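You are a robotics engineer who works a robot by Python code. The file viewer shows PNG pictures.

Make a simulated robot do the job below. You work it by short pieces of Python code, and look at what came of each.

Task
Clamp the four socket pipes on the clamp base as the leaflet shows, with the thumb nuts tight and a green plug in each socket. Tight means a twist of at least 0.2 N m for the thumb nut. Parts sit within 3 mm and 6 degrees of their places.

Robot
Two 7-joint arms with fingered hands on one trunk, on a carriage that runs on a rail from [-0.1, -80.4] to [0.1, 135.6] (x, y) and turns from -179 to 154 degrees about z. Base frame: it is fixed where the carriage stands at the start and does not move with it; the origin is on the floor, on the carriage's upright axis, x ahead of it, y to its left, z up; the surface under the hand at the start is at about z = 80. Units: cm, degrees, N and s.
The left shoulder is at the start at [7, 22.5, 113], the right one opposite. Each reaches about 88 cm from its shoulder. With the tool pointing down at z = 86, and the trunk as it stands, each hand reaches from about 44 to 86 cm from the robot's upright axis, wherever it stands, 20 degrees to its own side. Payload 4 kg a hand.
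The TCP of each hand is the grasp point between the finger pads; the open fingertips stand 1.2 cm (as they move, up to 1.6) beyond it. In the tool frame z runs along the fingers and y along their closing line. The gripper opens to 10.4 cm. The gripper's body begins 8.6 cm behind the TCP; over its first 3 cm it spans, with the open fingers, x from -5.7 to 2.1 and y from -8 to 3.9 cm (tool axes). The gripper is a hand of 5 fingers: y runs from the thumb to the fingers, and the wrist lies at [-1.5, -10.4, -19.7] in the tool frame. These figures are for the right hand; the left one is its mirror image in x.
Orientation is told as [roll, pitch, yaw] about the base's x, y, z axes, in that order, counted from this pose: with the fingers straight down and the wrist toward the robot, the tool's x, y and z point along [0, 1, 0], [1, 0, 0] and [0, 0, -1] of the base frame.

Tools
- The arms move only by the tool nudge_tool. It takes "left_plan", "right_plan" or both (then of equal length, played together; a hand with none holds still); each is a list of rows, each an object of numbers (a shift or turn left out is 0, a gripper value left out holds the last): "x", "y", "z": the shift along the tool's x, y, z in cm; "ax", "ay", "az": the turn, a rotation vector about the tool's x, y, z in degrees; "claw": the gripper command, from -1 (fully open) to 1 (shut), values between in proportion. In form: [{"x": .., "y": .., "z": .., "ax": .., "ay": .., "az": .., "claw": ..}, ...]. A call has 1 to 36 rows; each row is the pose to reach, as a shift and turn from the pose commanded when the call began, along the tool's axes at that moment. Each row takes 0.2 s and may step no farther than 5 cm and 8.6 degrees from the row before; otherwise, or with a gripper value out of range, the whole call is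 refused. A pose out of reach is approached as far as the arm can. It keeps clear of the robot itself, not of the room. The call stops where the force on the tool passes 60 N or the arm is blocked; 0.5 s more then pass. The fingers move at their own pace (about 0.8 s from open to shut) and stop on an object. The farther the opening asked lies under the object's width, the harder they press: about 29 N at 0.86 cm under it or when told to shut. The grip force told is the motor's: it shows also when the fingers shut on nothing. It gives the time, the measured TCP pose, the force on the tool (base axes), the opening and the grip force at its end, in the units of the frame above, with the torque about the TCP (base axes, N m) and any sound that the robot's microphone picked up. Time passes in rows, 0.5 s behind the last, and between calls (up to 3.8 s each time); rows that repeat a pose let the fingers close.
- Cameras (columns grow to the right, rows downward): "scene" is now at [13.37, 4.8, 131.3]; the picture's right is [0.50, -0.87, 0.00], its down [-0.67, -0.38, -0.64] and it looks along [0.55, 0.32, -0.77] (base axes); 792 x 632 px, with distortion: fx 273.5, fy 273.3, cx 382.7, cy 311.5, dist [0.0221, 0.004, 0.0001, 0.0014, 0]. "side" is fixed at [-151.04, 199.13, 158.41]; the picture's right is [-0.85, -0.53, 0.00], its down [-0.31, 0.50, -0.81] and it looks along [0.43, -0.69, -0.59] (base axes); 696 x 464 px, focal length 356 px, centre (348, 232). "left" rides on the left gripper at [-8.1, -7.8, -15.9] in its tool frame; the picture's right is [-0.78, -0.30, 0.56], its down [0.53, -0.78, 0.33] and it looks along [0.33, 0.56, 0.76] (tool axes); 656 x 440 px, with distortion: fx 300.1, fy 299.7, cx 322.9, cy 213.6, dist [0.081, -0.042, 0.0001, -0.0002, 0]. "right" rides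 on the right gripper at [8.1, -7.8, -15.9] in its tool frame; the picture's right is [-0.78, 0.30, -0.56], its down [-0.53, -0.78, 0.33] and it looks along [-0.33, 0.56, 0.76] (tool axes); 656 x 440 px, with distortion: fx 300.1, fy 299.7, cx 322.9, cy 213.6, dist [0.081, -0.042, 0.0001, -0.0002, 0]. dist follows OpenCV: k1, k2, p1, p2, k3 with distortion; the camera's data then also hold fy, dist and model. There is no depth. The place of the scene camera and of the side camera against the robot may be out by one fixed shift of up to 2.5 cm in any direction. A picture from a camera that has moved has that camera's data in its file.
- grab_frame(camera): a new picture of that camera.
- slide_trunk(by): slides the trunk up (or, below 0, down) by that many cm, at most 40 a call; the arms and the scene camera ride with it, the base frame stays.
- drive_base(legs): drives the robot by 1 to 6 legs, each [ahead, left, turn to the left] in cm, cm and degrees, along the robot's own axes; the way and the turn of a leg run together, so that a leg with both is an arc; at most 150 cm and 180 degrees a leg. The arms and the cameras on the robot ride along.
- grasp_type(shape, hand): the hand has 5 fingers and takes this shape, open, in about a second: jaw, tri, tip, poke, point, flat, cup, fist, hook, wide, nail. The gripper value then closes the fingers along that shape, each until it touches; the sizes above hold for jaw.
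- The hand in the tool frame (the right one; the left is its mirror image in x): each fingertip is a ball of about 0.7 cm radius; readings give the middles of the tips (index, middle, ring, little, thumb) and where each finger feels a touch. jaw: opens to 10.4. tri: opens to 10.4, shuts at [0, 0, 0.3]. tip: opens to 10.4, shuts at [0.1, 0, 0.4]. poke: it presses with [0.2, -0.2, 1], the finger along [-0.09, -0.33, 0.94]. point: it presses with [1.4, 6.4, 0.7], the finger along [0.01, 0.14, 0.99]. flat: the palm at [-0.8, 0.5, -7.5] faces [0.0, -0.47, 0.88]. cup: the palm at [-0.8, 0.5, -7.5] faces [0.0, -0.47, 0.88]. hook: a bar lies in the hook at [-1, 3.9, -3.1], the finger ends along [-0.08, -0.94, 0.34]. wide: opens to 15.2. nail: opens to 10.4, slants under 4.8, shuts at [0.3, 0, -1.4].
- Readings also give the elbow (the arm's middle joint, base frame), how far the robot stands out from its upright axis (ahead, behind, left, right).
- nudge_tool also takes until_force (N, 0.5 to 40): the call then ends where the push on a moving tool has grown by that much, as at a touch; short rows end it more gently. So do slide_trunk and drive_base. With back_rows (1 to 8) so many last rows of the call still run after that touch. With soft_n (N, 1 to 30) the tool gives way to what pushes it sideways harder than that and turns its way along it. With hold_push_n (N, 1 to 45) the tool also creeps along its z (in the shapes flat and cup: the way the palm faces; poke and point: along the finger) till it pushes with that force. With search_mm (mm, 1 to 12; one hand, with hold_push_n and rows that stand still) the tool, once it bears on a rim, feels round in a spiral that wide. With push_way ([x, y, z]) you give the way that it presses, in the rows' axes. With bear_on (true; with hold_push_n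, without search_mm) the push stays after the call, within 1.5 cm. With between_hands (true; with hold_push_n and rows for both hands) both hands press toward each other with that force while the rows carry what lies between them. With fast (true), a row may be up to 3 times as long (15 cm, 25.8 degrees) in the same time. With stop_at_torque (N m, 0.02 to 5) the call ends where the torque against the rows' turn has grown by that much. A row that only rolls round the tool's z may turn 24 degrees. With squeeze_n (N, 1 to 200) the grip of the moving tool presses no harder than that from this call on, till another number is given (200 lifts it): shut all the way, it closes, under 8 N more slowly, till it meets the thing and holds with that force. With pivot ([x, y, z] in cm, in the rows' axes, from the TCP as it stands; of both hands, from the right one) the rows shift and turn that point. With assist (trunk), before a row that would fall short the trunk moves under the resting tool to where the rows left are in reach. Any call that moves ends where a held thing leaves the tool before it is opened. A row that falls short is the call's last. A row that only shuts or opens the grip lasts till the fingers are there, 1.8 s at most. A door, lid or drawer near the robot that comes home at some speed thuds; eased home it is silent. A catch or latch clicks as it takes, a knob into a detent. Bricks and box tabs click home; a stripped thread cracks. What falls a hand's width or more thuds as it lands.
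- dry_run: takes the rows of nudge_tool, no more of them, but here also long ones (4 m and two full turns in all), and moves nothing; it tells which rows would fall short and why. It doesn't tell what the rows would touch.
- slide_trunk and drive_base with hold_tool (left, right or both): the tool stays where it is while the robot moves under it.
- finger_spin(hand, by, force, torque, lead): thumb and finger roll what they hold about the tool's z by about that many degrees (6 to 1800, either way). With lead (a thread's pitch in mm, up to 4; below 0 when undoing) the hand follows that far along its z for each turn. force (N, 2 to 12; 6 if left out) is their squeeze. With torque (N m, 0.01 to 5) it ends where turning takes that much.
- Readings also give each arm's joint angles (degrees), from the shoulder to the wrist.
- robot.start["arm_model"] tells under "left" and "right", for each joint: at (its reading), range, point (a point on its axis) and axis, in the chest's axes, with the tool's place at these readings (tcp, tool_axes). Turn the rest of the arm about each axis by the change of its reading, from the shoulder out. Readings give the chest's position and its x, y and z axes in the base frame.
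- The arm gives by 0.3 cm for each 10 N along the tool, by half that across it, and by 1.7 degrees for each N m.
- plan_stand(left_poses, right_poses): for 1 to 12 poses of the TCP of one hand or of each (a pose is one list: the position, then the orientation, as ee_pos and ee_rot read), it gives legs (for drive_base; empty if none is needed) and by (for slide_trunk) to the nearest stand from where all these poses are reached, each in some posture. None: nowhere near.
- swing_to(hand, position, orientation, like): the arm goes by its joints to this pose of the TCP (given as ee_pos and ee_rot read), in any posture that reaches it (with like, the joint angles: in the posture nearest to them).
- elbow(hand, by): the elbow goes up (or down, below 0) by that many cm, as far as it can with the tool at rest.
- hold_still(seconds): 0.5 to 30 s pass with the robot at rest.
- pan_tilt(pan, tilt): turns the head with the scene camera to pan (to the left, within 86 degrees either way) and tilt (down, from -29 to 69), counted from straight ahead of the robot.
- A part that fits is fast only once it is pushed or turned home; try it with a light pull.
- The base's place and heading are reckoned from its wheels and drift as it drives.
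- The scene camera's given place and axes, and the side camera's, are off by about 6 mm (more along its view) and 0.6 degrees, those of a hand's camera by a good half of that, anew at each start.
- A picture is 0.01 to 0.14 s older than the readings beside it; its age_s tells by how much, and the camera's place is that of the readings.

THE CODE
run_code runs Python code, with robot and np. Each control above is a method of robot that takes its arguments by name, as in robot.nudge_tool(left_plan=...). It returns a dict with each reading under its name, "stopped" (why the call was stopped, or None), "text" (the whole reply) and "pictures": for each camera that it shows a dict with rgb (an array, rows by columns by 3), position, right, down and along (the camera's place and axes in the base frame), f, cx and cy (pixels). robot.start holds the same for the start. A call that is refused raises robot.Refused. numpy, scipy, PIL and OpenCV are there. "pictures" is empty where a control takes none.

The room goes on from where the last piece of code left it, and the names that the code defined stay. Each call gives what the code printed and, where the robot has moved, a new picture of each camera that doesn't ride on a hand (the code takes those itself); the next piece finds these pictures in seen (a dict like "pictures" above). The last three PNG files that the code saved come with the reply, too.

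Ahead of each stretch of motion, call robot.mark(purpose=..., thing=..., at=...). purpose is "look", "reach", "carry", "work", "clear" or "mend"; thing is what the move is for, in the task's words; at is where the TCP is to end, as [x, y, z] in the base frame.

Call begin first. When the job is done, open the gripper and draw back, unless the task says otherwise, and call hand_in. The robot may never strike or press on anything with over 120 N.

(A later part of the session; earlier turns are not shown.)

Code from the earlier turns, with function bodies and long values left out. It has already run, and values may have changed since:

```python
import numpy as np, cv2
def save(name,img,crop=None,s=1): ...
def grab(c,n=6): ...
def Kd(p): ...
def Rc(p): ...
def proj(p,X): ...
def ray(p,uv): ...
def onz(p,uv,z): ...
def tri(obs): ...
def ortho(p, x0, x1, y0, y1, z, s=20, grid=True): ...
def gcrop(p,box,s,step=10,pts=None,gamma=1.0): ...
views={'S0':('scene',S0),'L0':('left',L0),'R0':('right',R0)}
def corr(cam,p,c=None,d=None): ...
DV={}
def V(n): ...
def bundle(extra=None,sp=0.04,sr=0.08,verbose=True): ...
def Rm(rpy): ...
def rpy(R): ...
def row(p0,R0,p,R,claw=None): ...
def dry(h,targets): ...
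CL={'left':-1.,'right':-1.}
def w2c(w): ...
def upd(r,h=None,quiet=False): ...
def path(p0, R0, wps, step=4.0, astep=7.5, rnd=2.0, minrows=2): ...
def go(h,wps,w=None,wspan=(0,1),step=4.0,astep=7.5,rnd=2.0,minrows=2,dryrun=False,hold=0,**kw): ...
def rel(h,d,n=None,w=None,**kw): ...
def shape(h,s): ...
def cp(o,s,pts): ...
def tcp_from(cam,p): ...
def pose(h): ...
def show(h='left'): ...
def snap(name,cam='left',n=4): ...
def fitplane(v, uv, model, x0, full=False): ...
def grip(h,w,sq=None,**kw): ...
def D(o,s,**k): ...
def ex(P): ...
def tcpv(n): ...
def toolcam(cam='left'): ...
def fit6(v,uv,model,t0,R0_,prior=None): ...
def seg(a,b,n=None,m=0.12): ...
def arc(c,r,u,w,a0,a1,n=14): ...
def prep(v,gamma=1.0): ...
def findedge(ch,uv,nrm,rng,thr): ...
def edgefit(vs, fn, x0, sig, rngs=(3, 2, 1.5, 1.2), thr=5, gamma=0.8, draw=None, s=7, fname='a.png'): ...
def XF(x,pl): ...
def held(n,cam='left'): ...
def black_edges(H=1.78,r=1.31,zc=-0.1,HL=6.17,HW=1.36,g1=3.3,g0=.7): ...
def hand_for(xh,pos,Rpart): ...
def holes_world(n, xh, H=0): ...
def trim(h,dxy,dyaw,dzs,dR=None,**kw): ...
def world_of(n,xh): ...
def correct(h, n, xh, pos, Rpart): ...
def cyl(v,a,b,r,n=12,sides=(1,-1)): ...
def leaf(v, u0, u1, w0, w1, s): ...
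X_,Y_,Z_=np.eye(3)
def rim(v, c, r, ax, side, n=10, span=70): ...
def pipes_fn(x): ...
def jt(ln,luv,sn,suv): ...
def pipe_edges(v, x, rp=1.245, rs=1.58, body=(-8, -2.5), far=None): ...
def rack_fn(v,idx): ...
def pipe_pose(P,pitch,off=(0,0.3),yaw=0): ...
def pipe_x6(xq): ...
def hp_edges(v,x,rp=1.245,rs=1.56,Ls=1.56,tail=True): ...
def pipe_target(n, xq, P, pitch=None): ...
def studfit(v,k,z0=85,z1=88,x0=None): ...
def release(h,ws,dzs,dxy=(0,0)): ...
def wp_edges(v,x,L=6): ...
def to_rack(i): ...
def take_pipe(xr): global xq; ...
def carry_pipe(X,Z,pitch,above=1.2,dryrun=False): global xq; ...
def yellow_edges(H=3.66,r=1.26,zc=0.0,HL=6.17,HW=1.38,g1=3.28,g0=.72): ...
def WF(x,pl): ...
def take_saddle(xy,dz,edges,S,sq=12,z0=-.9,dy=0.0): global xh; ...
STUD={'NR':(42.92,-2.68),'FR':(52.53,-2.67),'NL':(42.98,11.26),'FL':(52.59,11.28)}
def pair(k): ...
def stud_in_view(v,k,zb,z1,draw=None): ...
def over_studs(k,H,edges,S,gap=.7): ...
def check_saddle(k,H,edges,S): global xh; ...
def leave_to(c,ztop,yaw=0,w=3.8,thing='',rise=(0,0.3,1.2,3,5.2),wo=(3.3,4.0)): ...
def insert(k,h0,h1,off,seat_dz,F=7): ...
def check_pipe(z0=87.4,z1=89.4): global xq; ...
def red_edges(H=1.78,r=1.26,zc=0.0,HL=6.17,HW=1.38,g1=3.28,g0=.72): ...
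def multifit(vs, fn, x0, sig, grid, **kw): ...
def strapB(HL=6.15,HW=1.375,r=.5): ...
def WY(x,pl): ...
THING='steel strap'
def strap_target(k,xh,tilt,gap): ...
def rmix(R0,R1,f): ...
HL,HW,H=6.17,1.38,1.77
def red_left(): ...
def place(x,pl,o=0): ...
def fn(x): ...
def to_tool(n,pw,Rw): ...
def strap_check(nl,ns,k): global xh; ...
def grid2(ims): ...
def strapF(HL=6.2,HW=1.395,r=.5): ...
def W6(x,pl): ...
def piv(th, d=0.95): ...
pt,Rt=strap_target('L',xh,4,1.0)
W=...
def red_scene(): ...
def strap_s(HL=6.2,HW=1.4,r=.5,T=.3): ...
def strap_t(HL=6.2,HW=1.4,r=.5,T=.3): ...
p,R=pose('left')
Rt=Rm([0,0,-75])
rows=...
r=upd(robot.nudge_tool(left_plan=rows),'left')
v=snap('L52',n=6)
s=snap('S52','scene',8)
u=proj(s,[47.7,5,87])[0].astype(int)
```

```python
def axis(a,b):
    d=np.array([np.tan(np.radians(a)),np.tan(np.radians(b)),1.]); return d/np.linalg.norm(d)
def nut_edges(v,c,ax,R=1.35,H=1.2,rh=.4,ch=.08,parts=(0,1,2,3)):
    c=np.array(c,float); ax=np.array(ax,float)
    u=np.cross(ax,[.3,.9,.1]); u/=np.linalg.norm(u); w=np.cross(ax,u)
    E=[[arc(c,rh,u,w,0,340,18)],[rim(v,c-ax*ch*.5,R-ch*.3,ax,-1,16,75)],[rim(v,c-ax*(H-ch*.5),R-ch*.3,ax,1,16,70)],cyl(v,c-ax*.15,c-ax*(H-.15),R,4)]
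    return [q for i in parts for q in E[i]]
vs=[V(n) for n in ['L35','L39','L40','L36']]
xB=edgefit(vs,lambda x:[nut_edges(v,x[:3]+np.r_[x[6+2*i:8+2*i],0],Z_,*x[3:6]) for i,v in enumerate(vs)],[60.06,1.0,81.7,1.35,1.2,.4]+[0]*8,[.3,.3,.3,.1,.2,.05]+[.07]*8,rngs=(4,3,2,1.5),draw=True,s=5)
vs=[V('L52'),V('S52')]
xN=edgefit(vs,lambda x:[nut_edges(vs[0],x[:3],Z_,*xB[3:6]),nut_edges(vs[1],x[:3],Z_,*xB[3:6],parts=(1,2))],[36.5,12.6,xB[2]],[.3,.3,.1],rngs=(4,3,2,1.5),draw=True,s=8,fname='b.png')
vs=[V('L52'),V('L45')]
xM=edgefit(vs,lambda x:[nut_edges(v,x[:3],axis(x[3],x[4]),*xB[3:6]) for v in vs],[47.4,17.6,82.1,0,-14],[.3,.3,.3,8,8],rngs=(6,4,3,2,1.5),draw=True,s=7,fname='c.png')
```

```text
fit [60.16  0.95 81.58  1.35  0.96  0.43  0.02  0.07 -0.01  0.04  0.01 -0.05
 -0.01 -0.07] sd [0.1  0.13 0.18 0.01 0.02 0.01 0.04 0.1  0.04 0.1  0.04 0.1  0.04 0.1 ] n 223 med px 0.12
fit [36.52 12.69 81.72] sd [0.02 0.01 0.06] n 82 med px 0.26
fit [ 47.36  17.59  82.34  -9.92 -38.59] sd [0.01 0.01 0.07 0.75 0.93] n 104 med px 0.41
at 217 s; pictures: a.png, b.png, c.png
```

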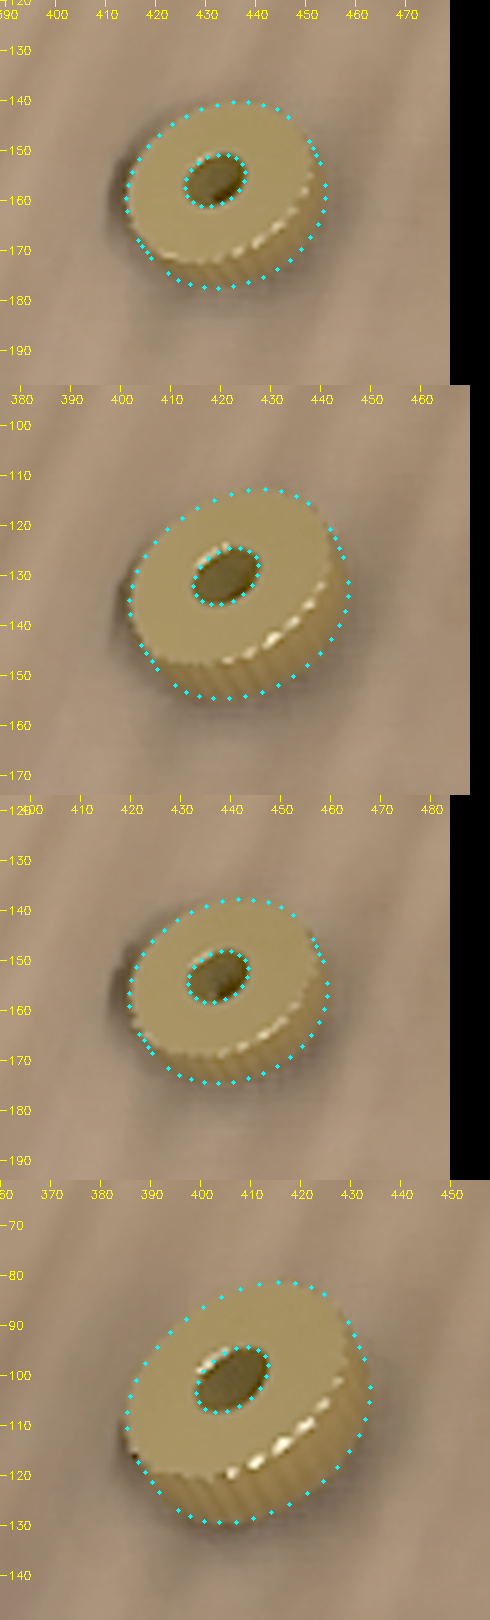

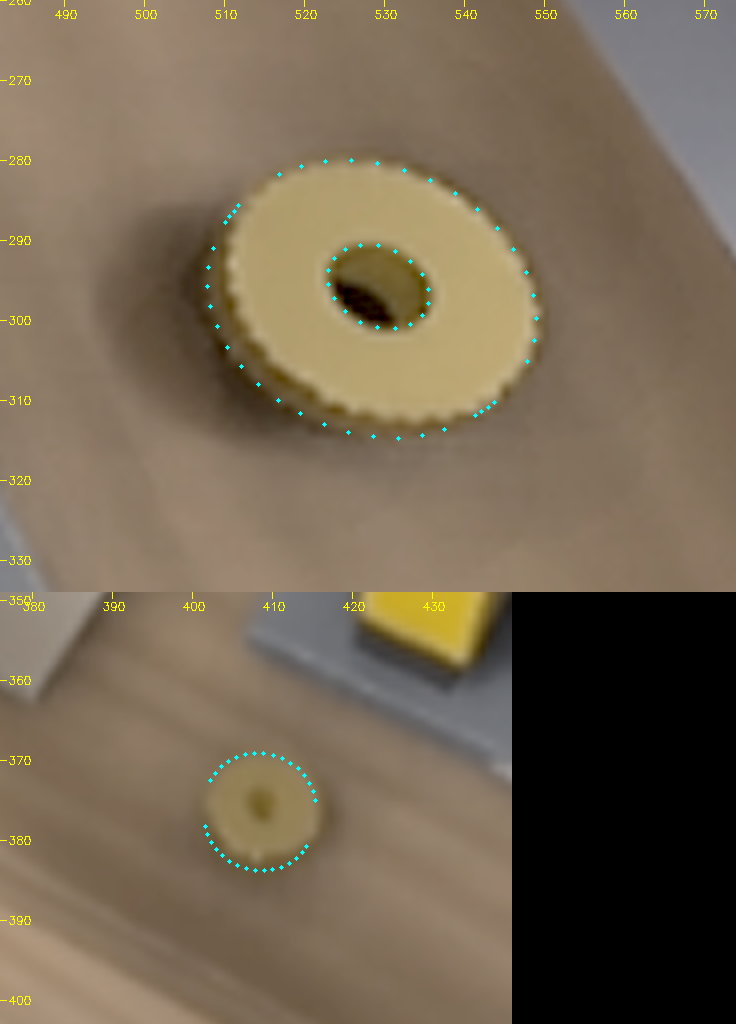

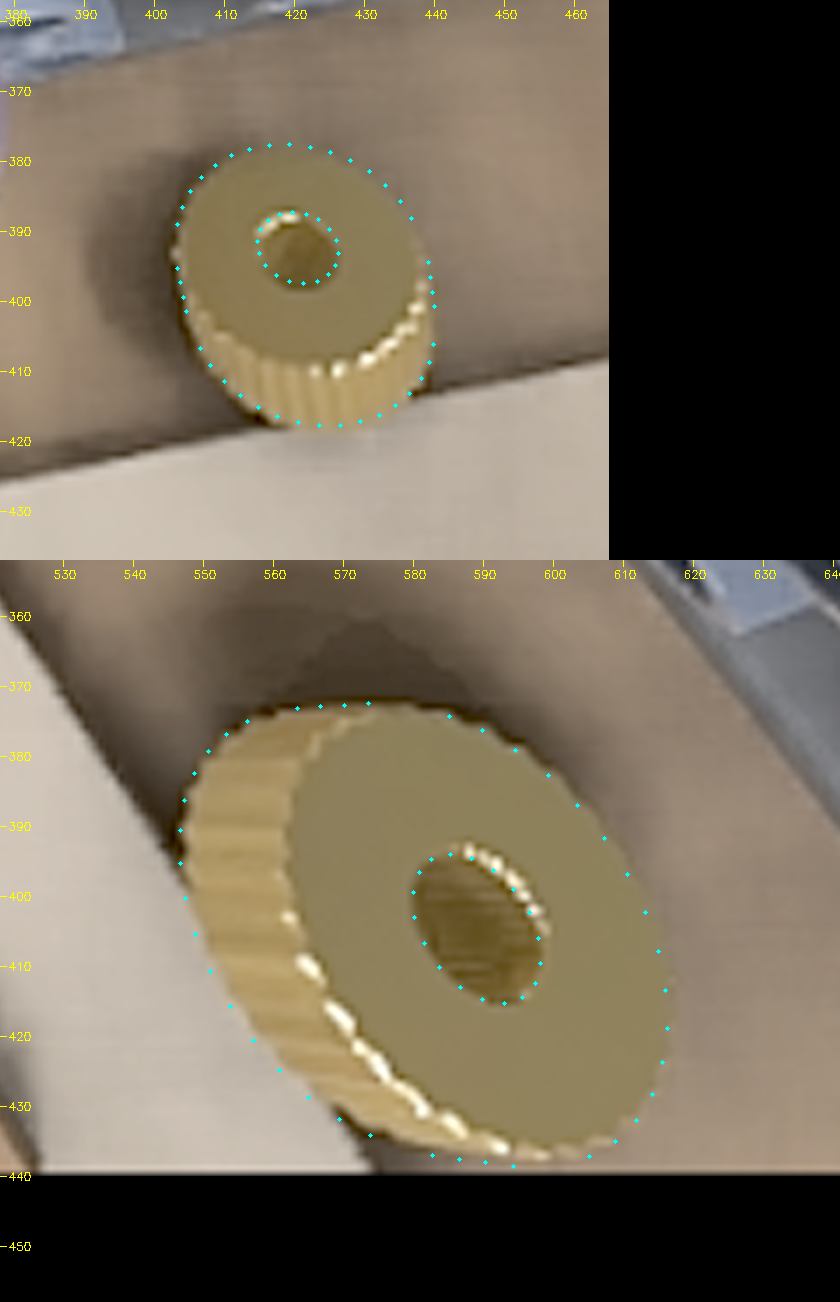

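```python
NUT={'B':xB[:3],'N':xN[:3],'M':xM[:3],'F':np.array([79.6,40.3,81.6])}
cands=[]
for k,c in NUT.items():
    for n in views:
        if views[n][0]=='left':
            w=V(n); d=c-np.array(w['position'])
            if d@w['along']>.55*np.linalg.norm(d):
                u=proj(w,c)[0]
                if 8<u[0]<648 and 8<u[1]<432:
                    px=w['rgb'][int(u[1])-4:int(u[1])+5,int(u[0])-4:int(u[0])+5].reshape(-1,3).mean(0)
                    if px[0]>px[2]*1.45 and px[1]>.8*px[0]: cands.append((k,n,round(np.degrees(np.arcsin(-d[2]/np.linalg.norm(d)))),round(np.linalg.norm(d)),u))
for c in cands: print(c[:4])
sel=sorted(cands,key=lambda c:c[2])[:6]+[c for c in cands if c[0]=='M'][:6]
ims=[]
for k,n,el,d,u in sel:
    hw=int(300*2.4/d)+2; im=gcrop(V(n),(int(u[0])-hw,int(u[1])-hw,int(u[0])+hw,int(u[1])+hw),190/hw,step=0,gamma=.7); im=cv2.resize(im,(380,380)); cv2.putText(im,k+' '+n+' %d'%el,(5,20),0,.6,(0,0,0),2); ims.append(im)
while len(ims)%4: ims.append(np.zeros_like(ims[0]))
save('a.png',np.vstack([np.hstack(ims[i:i+4]) for i in range(0,len(ims),4)]))
save('b.png',gcrop(V('L36'),(100,0,260,100),8,gamma=.8))
```

```text
('B', 'L14', 34, 34)
('B', 'L19', 40, 29)
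('B', 'L20', 39, 29)
('N', 'Lg', 26, 38)
('N', 'L24', 28, 45)
('N', 'La', 29, 40)
('M', 'L14', 64, 20)
('M', 'Lc', 52, 35)
('F', 'L16', 33, 39)
('F', 'Lc', 27, 62)
('F', 'L46', 22, 40)
('F', 'L47', 21, 40)
('F', 'L48', 21, 40)
at 217 s; pictures: a.png, b.png
```

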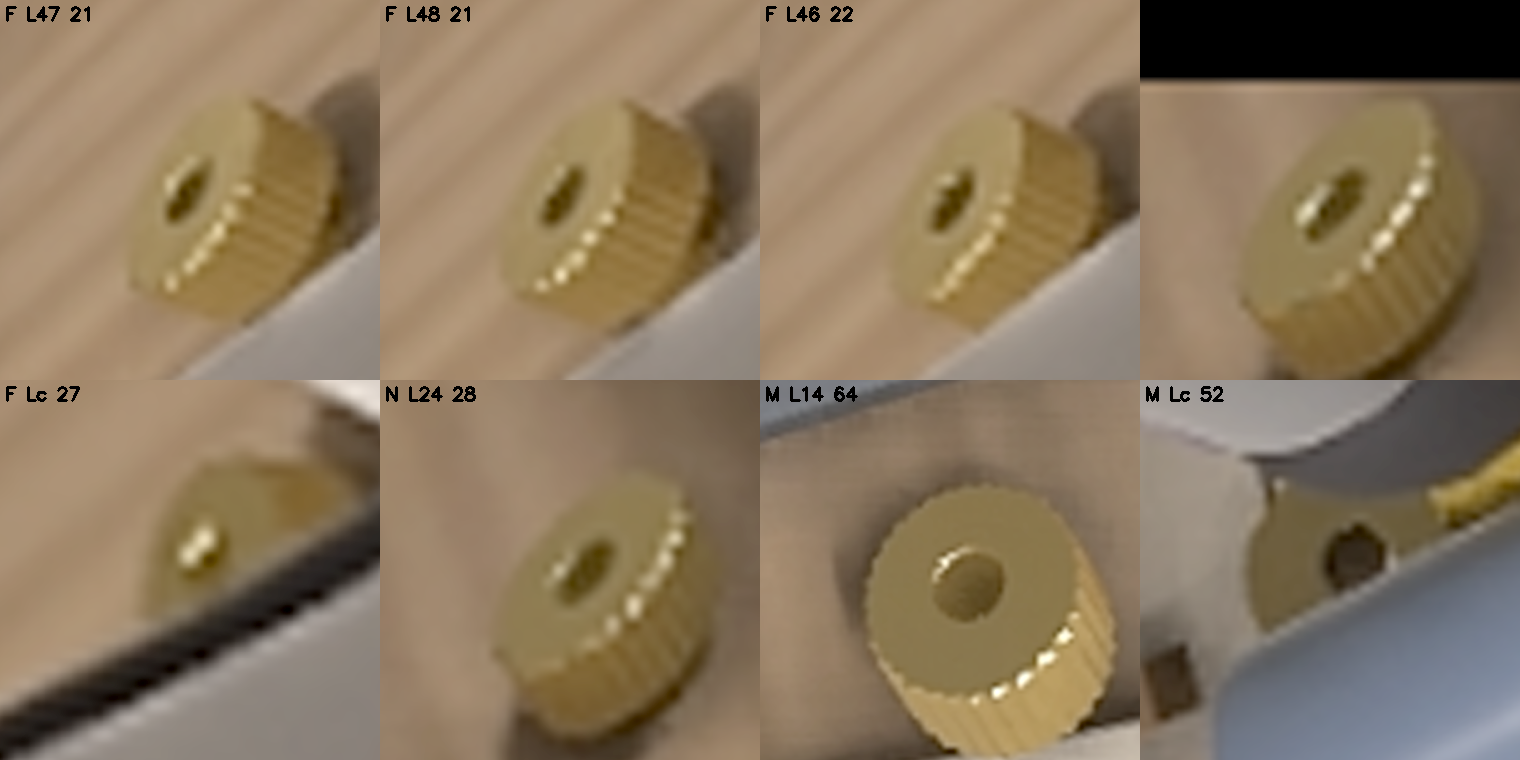

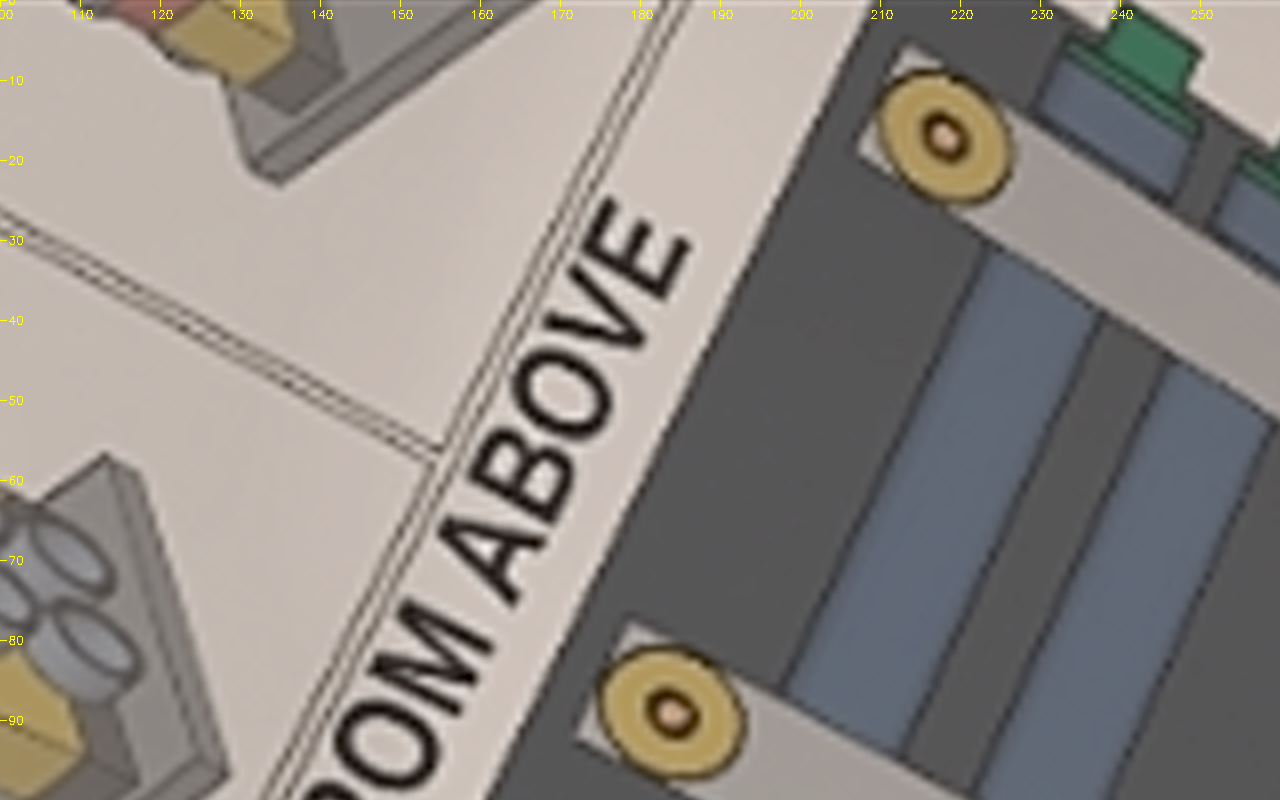

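```python
THING='thumb nut'; NS=(1.35,.97,.43)
robot.mark(purpose='reach',thing=THING,at=[60.2,1.0,81.4])
p,R=pose('left'); Rt=Rm([0,0,-60]); g=np.array([*NUT['B'][:2],81.35])+Rt@[.1,0,0]
W=[(np.array([58.5,3,93.0]),rmix(R,Rt,.8)),(g+[0,0,7.5],Rt),(g+[0,0,3.4],Rt)]
r=go('left',W,w=4.2,wspan=(0,.6),step=3.2,rnd=2.5,hold=1,squeeze_n=8)
print(r['left_fingertips'])
v=snap('L53',n=6); show()
x=edgefit([v],lambda x:[nut_edges(v,x[:3],Z_,*NS)],NUT['B'],[.3,.3,.1],rngs=(5,3,2,1.5),draw=(260,180,410,330),s=7)
```

```text
t 219.0 stop: None | pos [60.26, 1.15, 84.61] rot [0.1, 0.4, -59.6] F [0.2, -0.2, -1.3] T [0.0, 0.0, 0.0] w 4.37 grip 0.1
[[0.0, 2.79, 0.41], [0.86, -0.38, -4.72], [2.53, -0.73, -5.41], [3.52, -0.9, -6.19], [0.01, -2.94, 0.34]]
settled [60.24  1.18 84.71] [  0.08   0.37 -59.6 ]
fit [60.12  1.01 81.59] sd [0.04 0.01 0.07] n 56 med px 0.17
at 219 s; pictures: scene, side, a.png
```

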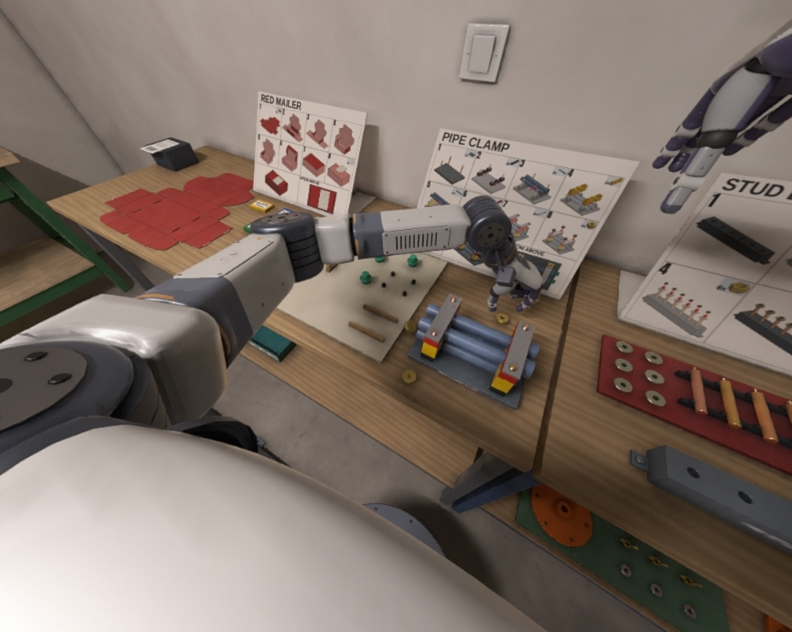

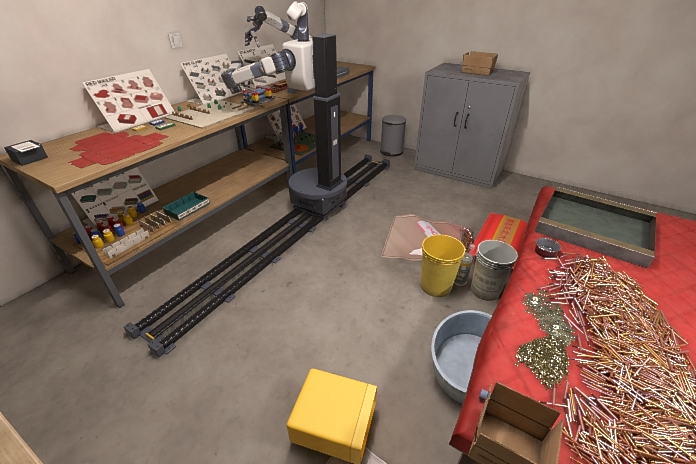

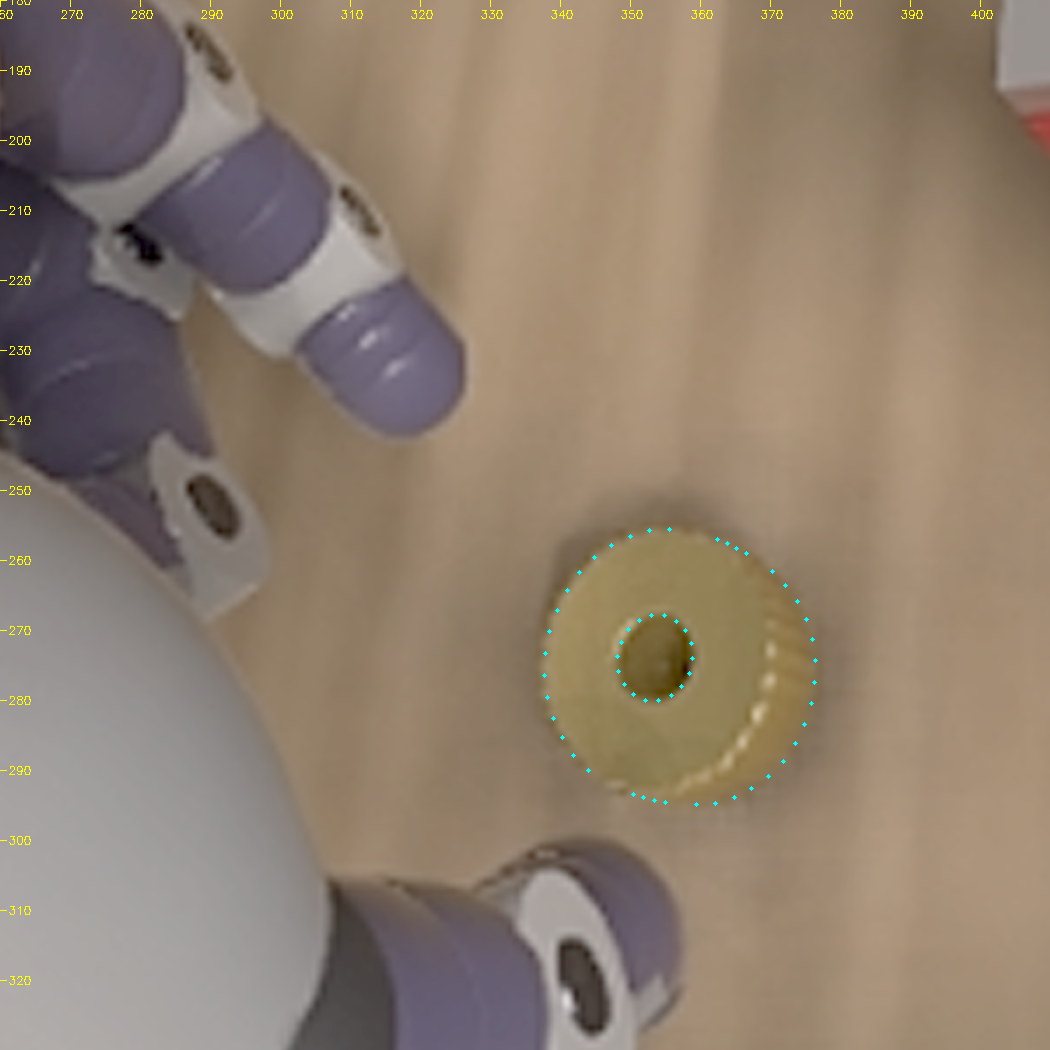

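```python
t=held('L53'); print(proj(t,[[0.0,2.79,.41],[0.01,-2.94,.34]]))
p,R=tcpv('L53'); g=np.array([x[0],x[1],81.42])+R@[0.03,0.05,0]
p,R=pose('left'); Rt=Rm([0,0,-60])
r=go('left',[(g+[0,0,2],Rt),(g,Rt)],step=.9,rnd=.3,hold=1,until_force=4)
v=snap('L54',n=6); show(); t=held('L54')
xn=edgefit([t],lambda x:[nut_edges(t,x[:3],-Z_,*NS)],[0,0,-.17],[.3,.3,.15],rngs=(5,3,2,1.5),draw=(270,200,390,320),s=8)
```

```text
[[318.76 233.59]
 [346.14 313.65]]
t 220.8 stop: None | pos [60.39, 1.06, 81.39] rot [0.1, -0.2, -60.0] F [-0.3, -1.3, 0.4] T [-0.03, 0.06, -0.03] w 4.33 grip 0.1
settled [60.34  0.98 81.49] [  0.16  -0.19 -60.16]
fit [-0.16 -0.03 -0.12] sd [0.03 0.03 0.05] n 58 med px 0.12
at 221 s; pictures: scene, side, a.png
```

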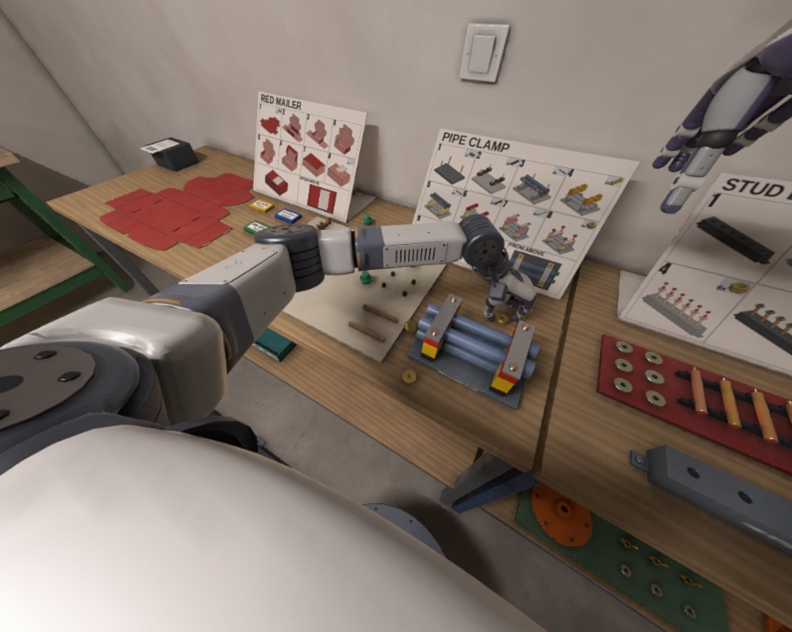

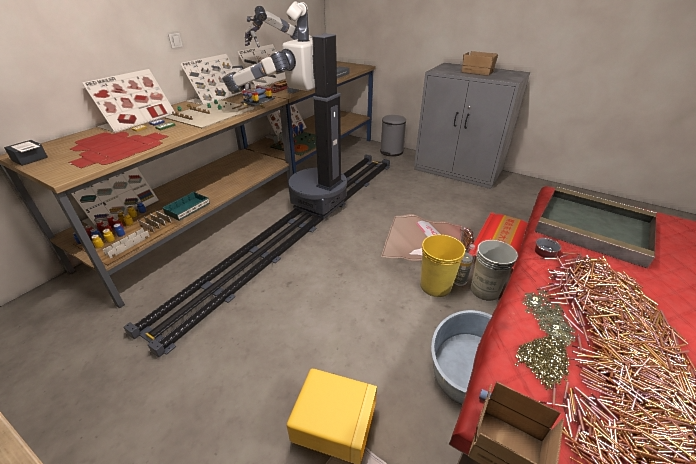

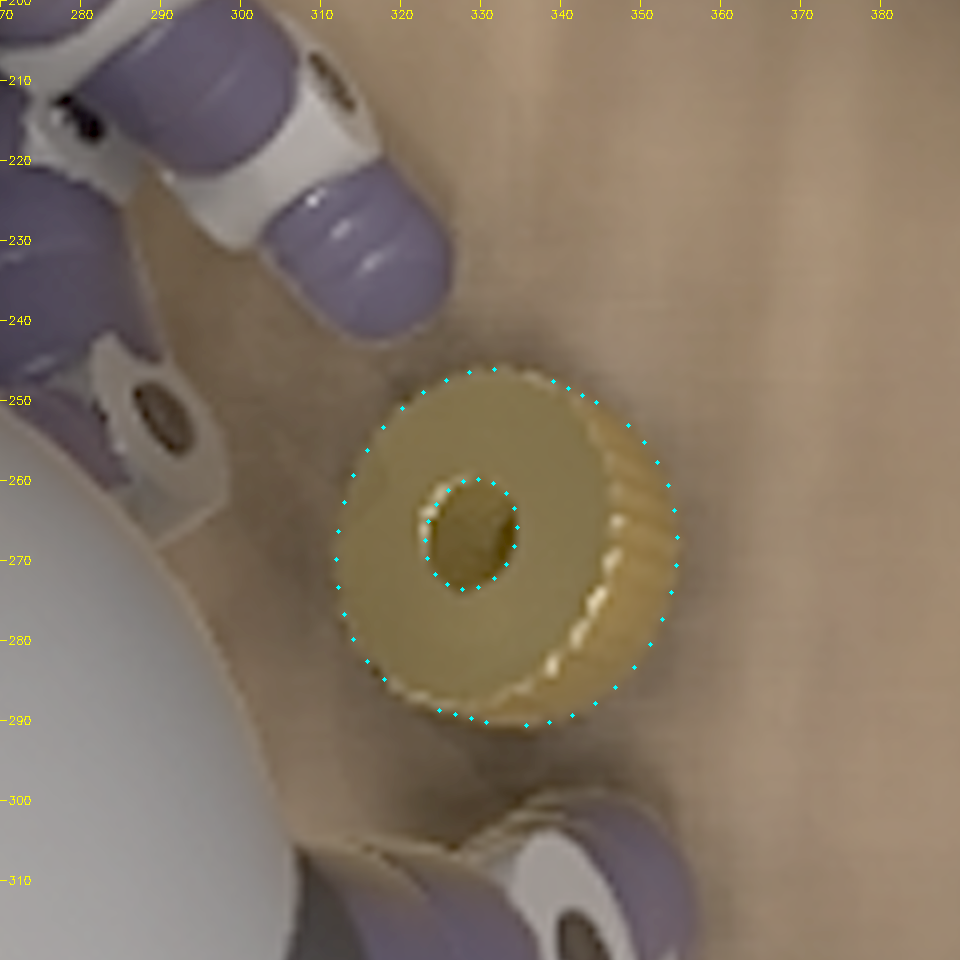

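```python
d=dict(x=-.12,z=.15)
r=upd(robot.nudge_tool(left_plan=[d,dict(d,claw=1),dict(d,claw=1),dict(d,claw=1),dict(d,claw=1)],squeeze_n=8),'left'); CL['left']=1.
print(r.get('left_touch'),r['left_fingertips'])
def nut_held(n,x0=None,draw=True,fname='a.png'):
    t=held(n)
    x=edgefit([t],lambda x:[nut_edges(t,x[:3],-axis(x[3],x[4]),*NS,parts=(0,))+[rim(t,x[:3]+axis(x[3],x[4])*.04,1.33,-axis(x[3],x[4]),-1,16,45),rim(t,x[:3]+axis(x[3],x[4])*.93,1.33,-axis(x[3],x[4]),1,10,20)]+[arc(x[:3]+axis(x[3],x[4])*.93,1.33,np.cross(Y_,axis(x[3],x[4])),np.cross(axis(x[3],x[4]),X_),125,215,12)]],[-.05,0,-.27,0,0] if x0 is None else x0,[.3,.3,.15,8,8],rngs=(4,3,2,1.5),draw=(270,200,390,320) if draw else None,s=8,fname=fname)
    return x
v=snap('L55',n=6); xn=nut_held('L55')
```

```text
t 223.1 stop: None | pos [60.22, 0.98, 81.34] rot [0.1, -0.2, -60.0] F [0.4, -0.8, -0.6] T [0.01, -0.01, -0.01] w 2.44 grip 8.1
[[-0.12, 1.19, 0.37], None, None, None, [0.01, -1.42, 0.16]] [[0.04, 1.73, 0.38], [0.81, -0.32, -5.55], [2.45, -0.65, -6.14], [3.6, -0.81, -6.78], [-0.08, -1.9, 0.15]]
fit [-0.    0.04 -0.23  3.2  -0.41] sd [0.04 0.04 0.08 0.91 1.04] n 55 med px 0.09
at 223 s; pictures: scene, side, a.png
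```

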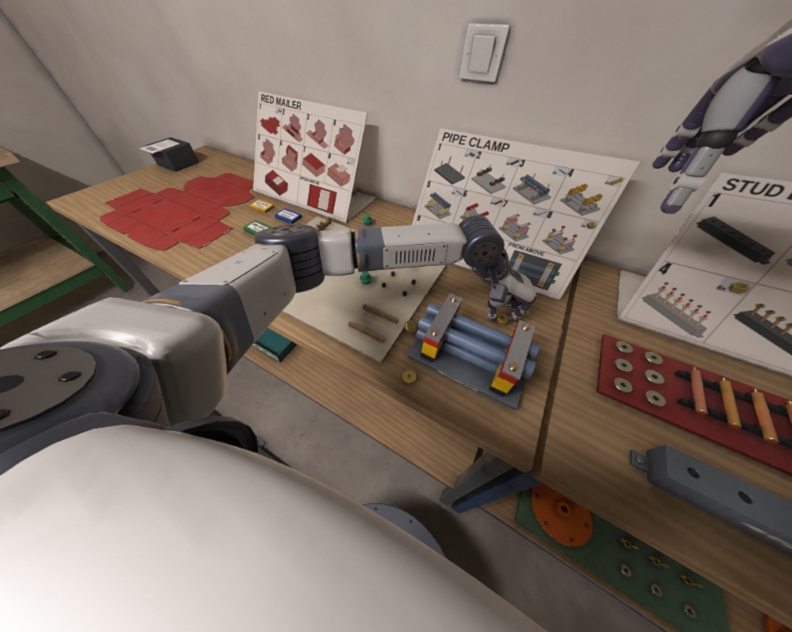

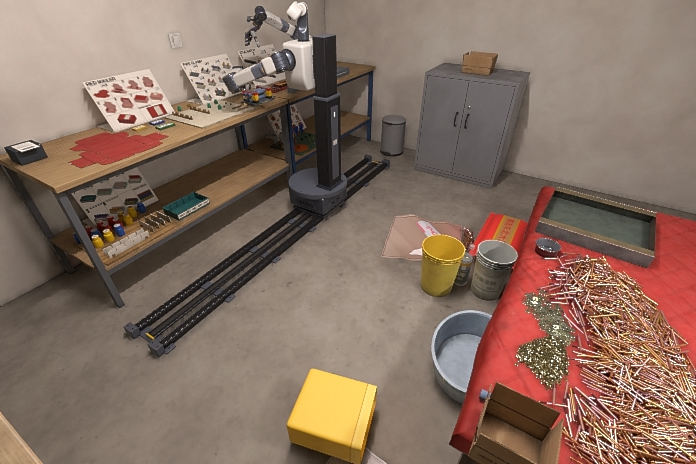

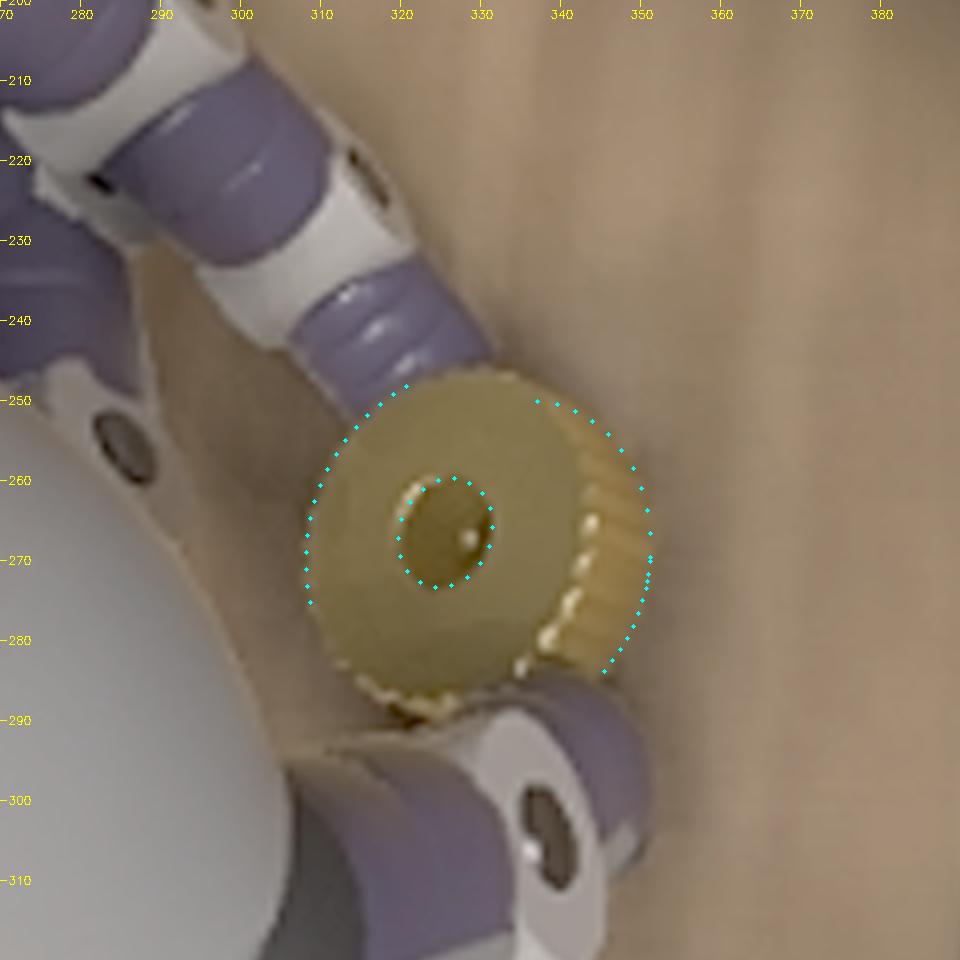

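```python
names=['L35','L39','L53','L54','L14','L19','L20','L32','Lrel']
vs=[V(n) for n in names]
ims=[]
for n,w in zip(names,vs):
    u=proj(w,NUT['B'])[0]; d=np.linalg.norm(NUT['B']-w['position']); hw=int(300*2.4/d)+2
    im=gcrop(w,(int(u[0])-hw,int(u[1])-hw,int(u[0])+hw,int(u[1])+hw),150/hw,step=0,gamma=.7,pts=[u]); im=cv2.resize(im,(300,300)); cv2.putText(im,n+' '+str(np.round(w['position']))+str(n in DV),(5,20),0,.5,(0,0,0),2); ims.append(im)
ims.append(np.zeros_like(ims[0])); save('a.png',np.vstack([np.hstack(ims[:5]),np.hstack(ims[5:])]))
```

```text
at 223 s; pictures: a.png
```

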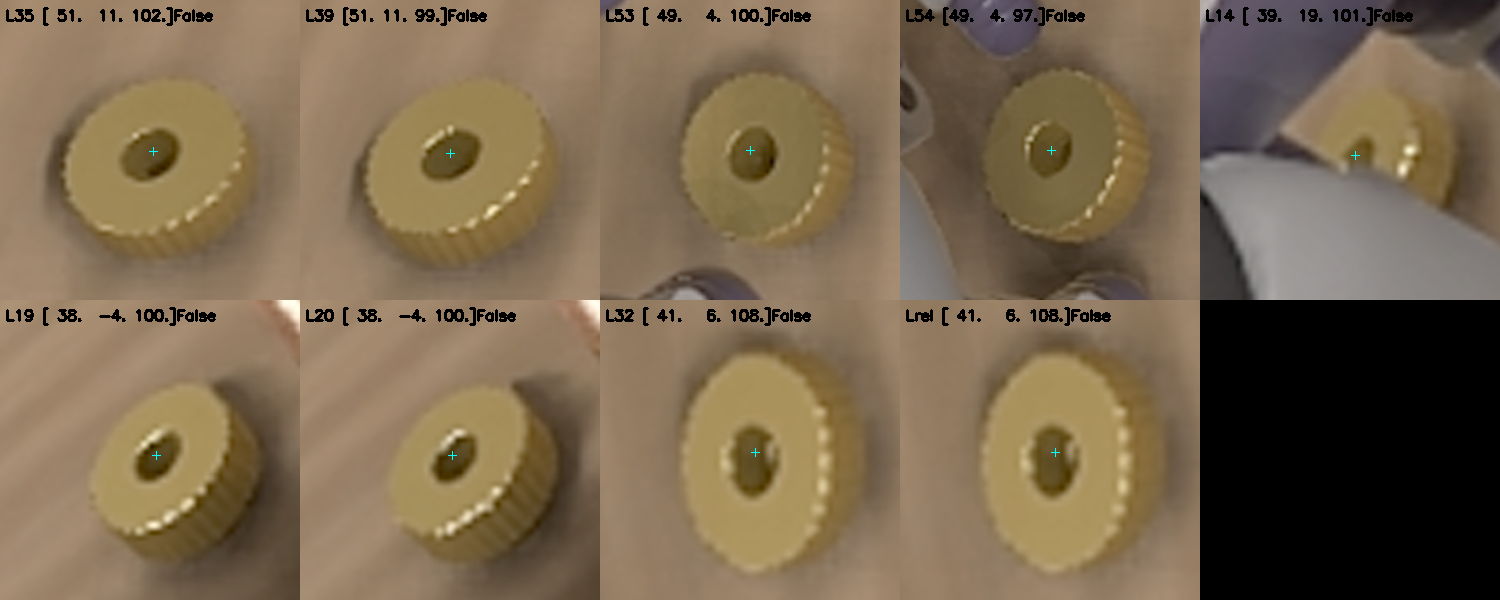

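```python
names=['L35','L39','L40','L36','L53','L54','L19','L20','L32','Lrel']
vs=[V(n) for n in names]
xB=edgefit(vs,lambda x:[nut_edges(v,x[:3]+x[6+3*i:9+3*i],Z_,*x[3:6]) for i,v in enumerate(vs)],[60.14,.98,81.6,1.35,1.0,.43]+[0]*30,[.3,.3,.3,.1,.2,.05]+[.07]*30,rngs=(3,2,1.5))
```

```text
fit [60.16  0.98 81.58  1.35  0.95  0.42  0.01  0.06  0.02 -0.01  0.01 -0.02
 -0.01 -0.06  0.03 -0.02 -0.08  0.01 -0.04  0.04  0.01  0.02 -0.04  0.04
 -0.02 -0.03 -0.03 -0.02 -0.02 -0.08  0.08  0.06 -0.01  0.08  0.06 -0.01] sd [0.06 0.04 0.09 0.01 0.01 0.   0.04 0.06 0.07 0.04 0.05 0.06 0.04 0.06
 0.07 0.04 0.06 0.05 0.05 0.04 0.06 0.04 0.04 0.06 0.06 0.05 0.06 0.07
 0.05 0.08 0.06 0.04 0.07 0.06 0.04 0.07] n 563 med px 0.13
at 223 s; pictures: none, as the robot has not moved
```

```python
NS=(1.35,.95,.425); NH=1.35
def nut_over(k,xn,yaw,gap=1.0,via=None,**kw):
    robot.mark(purpose='carry',thing='thumb nut',at=[*map(float,STUD[k]),90.9])
    Rt=Rm([0,0,yaw]); pt=np.r_[STUD[k],89.85+gap+NH]-Rt@xn[:3]
    p,R=pose('left'); top=pt[2]+1.8
    W=via(p,R,pt,Rt) if via else [(np.r_[p[:2],top-1.2],R),(np.r_[(p[:2]+pt[:2])/2,top+.4],rmix(R,Rt,.6)),(np.r_[pt[:2],top],Rt)]
    return go('left',W+[(pt,Rt)],step=3.0,rnd=2,hold=1,**kw)
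r=nut_over('FR',xn,-60); print(r.get('left_touch'))
v=snap('L56',n=8); s=snap('S56','scene',8); show(); xn=nut_held('L56',xn)
u=proj(s,[*STUD['FR'],91])[0].astype(int); save('b.png',gcrop(s,(u[0]-30,u[1]-30,u[0]+30,u[1]+30),14,gamma=0.7))
save('c.png',v['rgb'])
```

```text
t 225.4 stop: None | pos [52.54, -2.57, 91.72] rot [-0.1, -0.4, -60.0] F [0.2, 0.0, 0.0] T [-0.02, 0.02, 0.0] w 2.44 grip 8.5
[[0.01, 1.23, 0.43], None, None, None, [0.03, -1.37, 0.14]]
settled [52.51 -2.65 91.88] [ -0.18  -0.17 -60.05]
fit [-0.02  0.01 -0.27  1.94  1.05] sd [0.03 0.03 0.07 0.95 1.05] n 55 med px 0.09
at 225 s; pictures: scene, side, a.png, b.png, c.png
```

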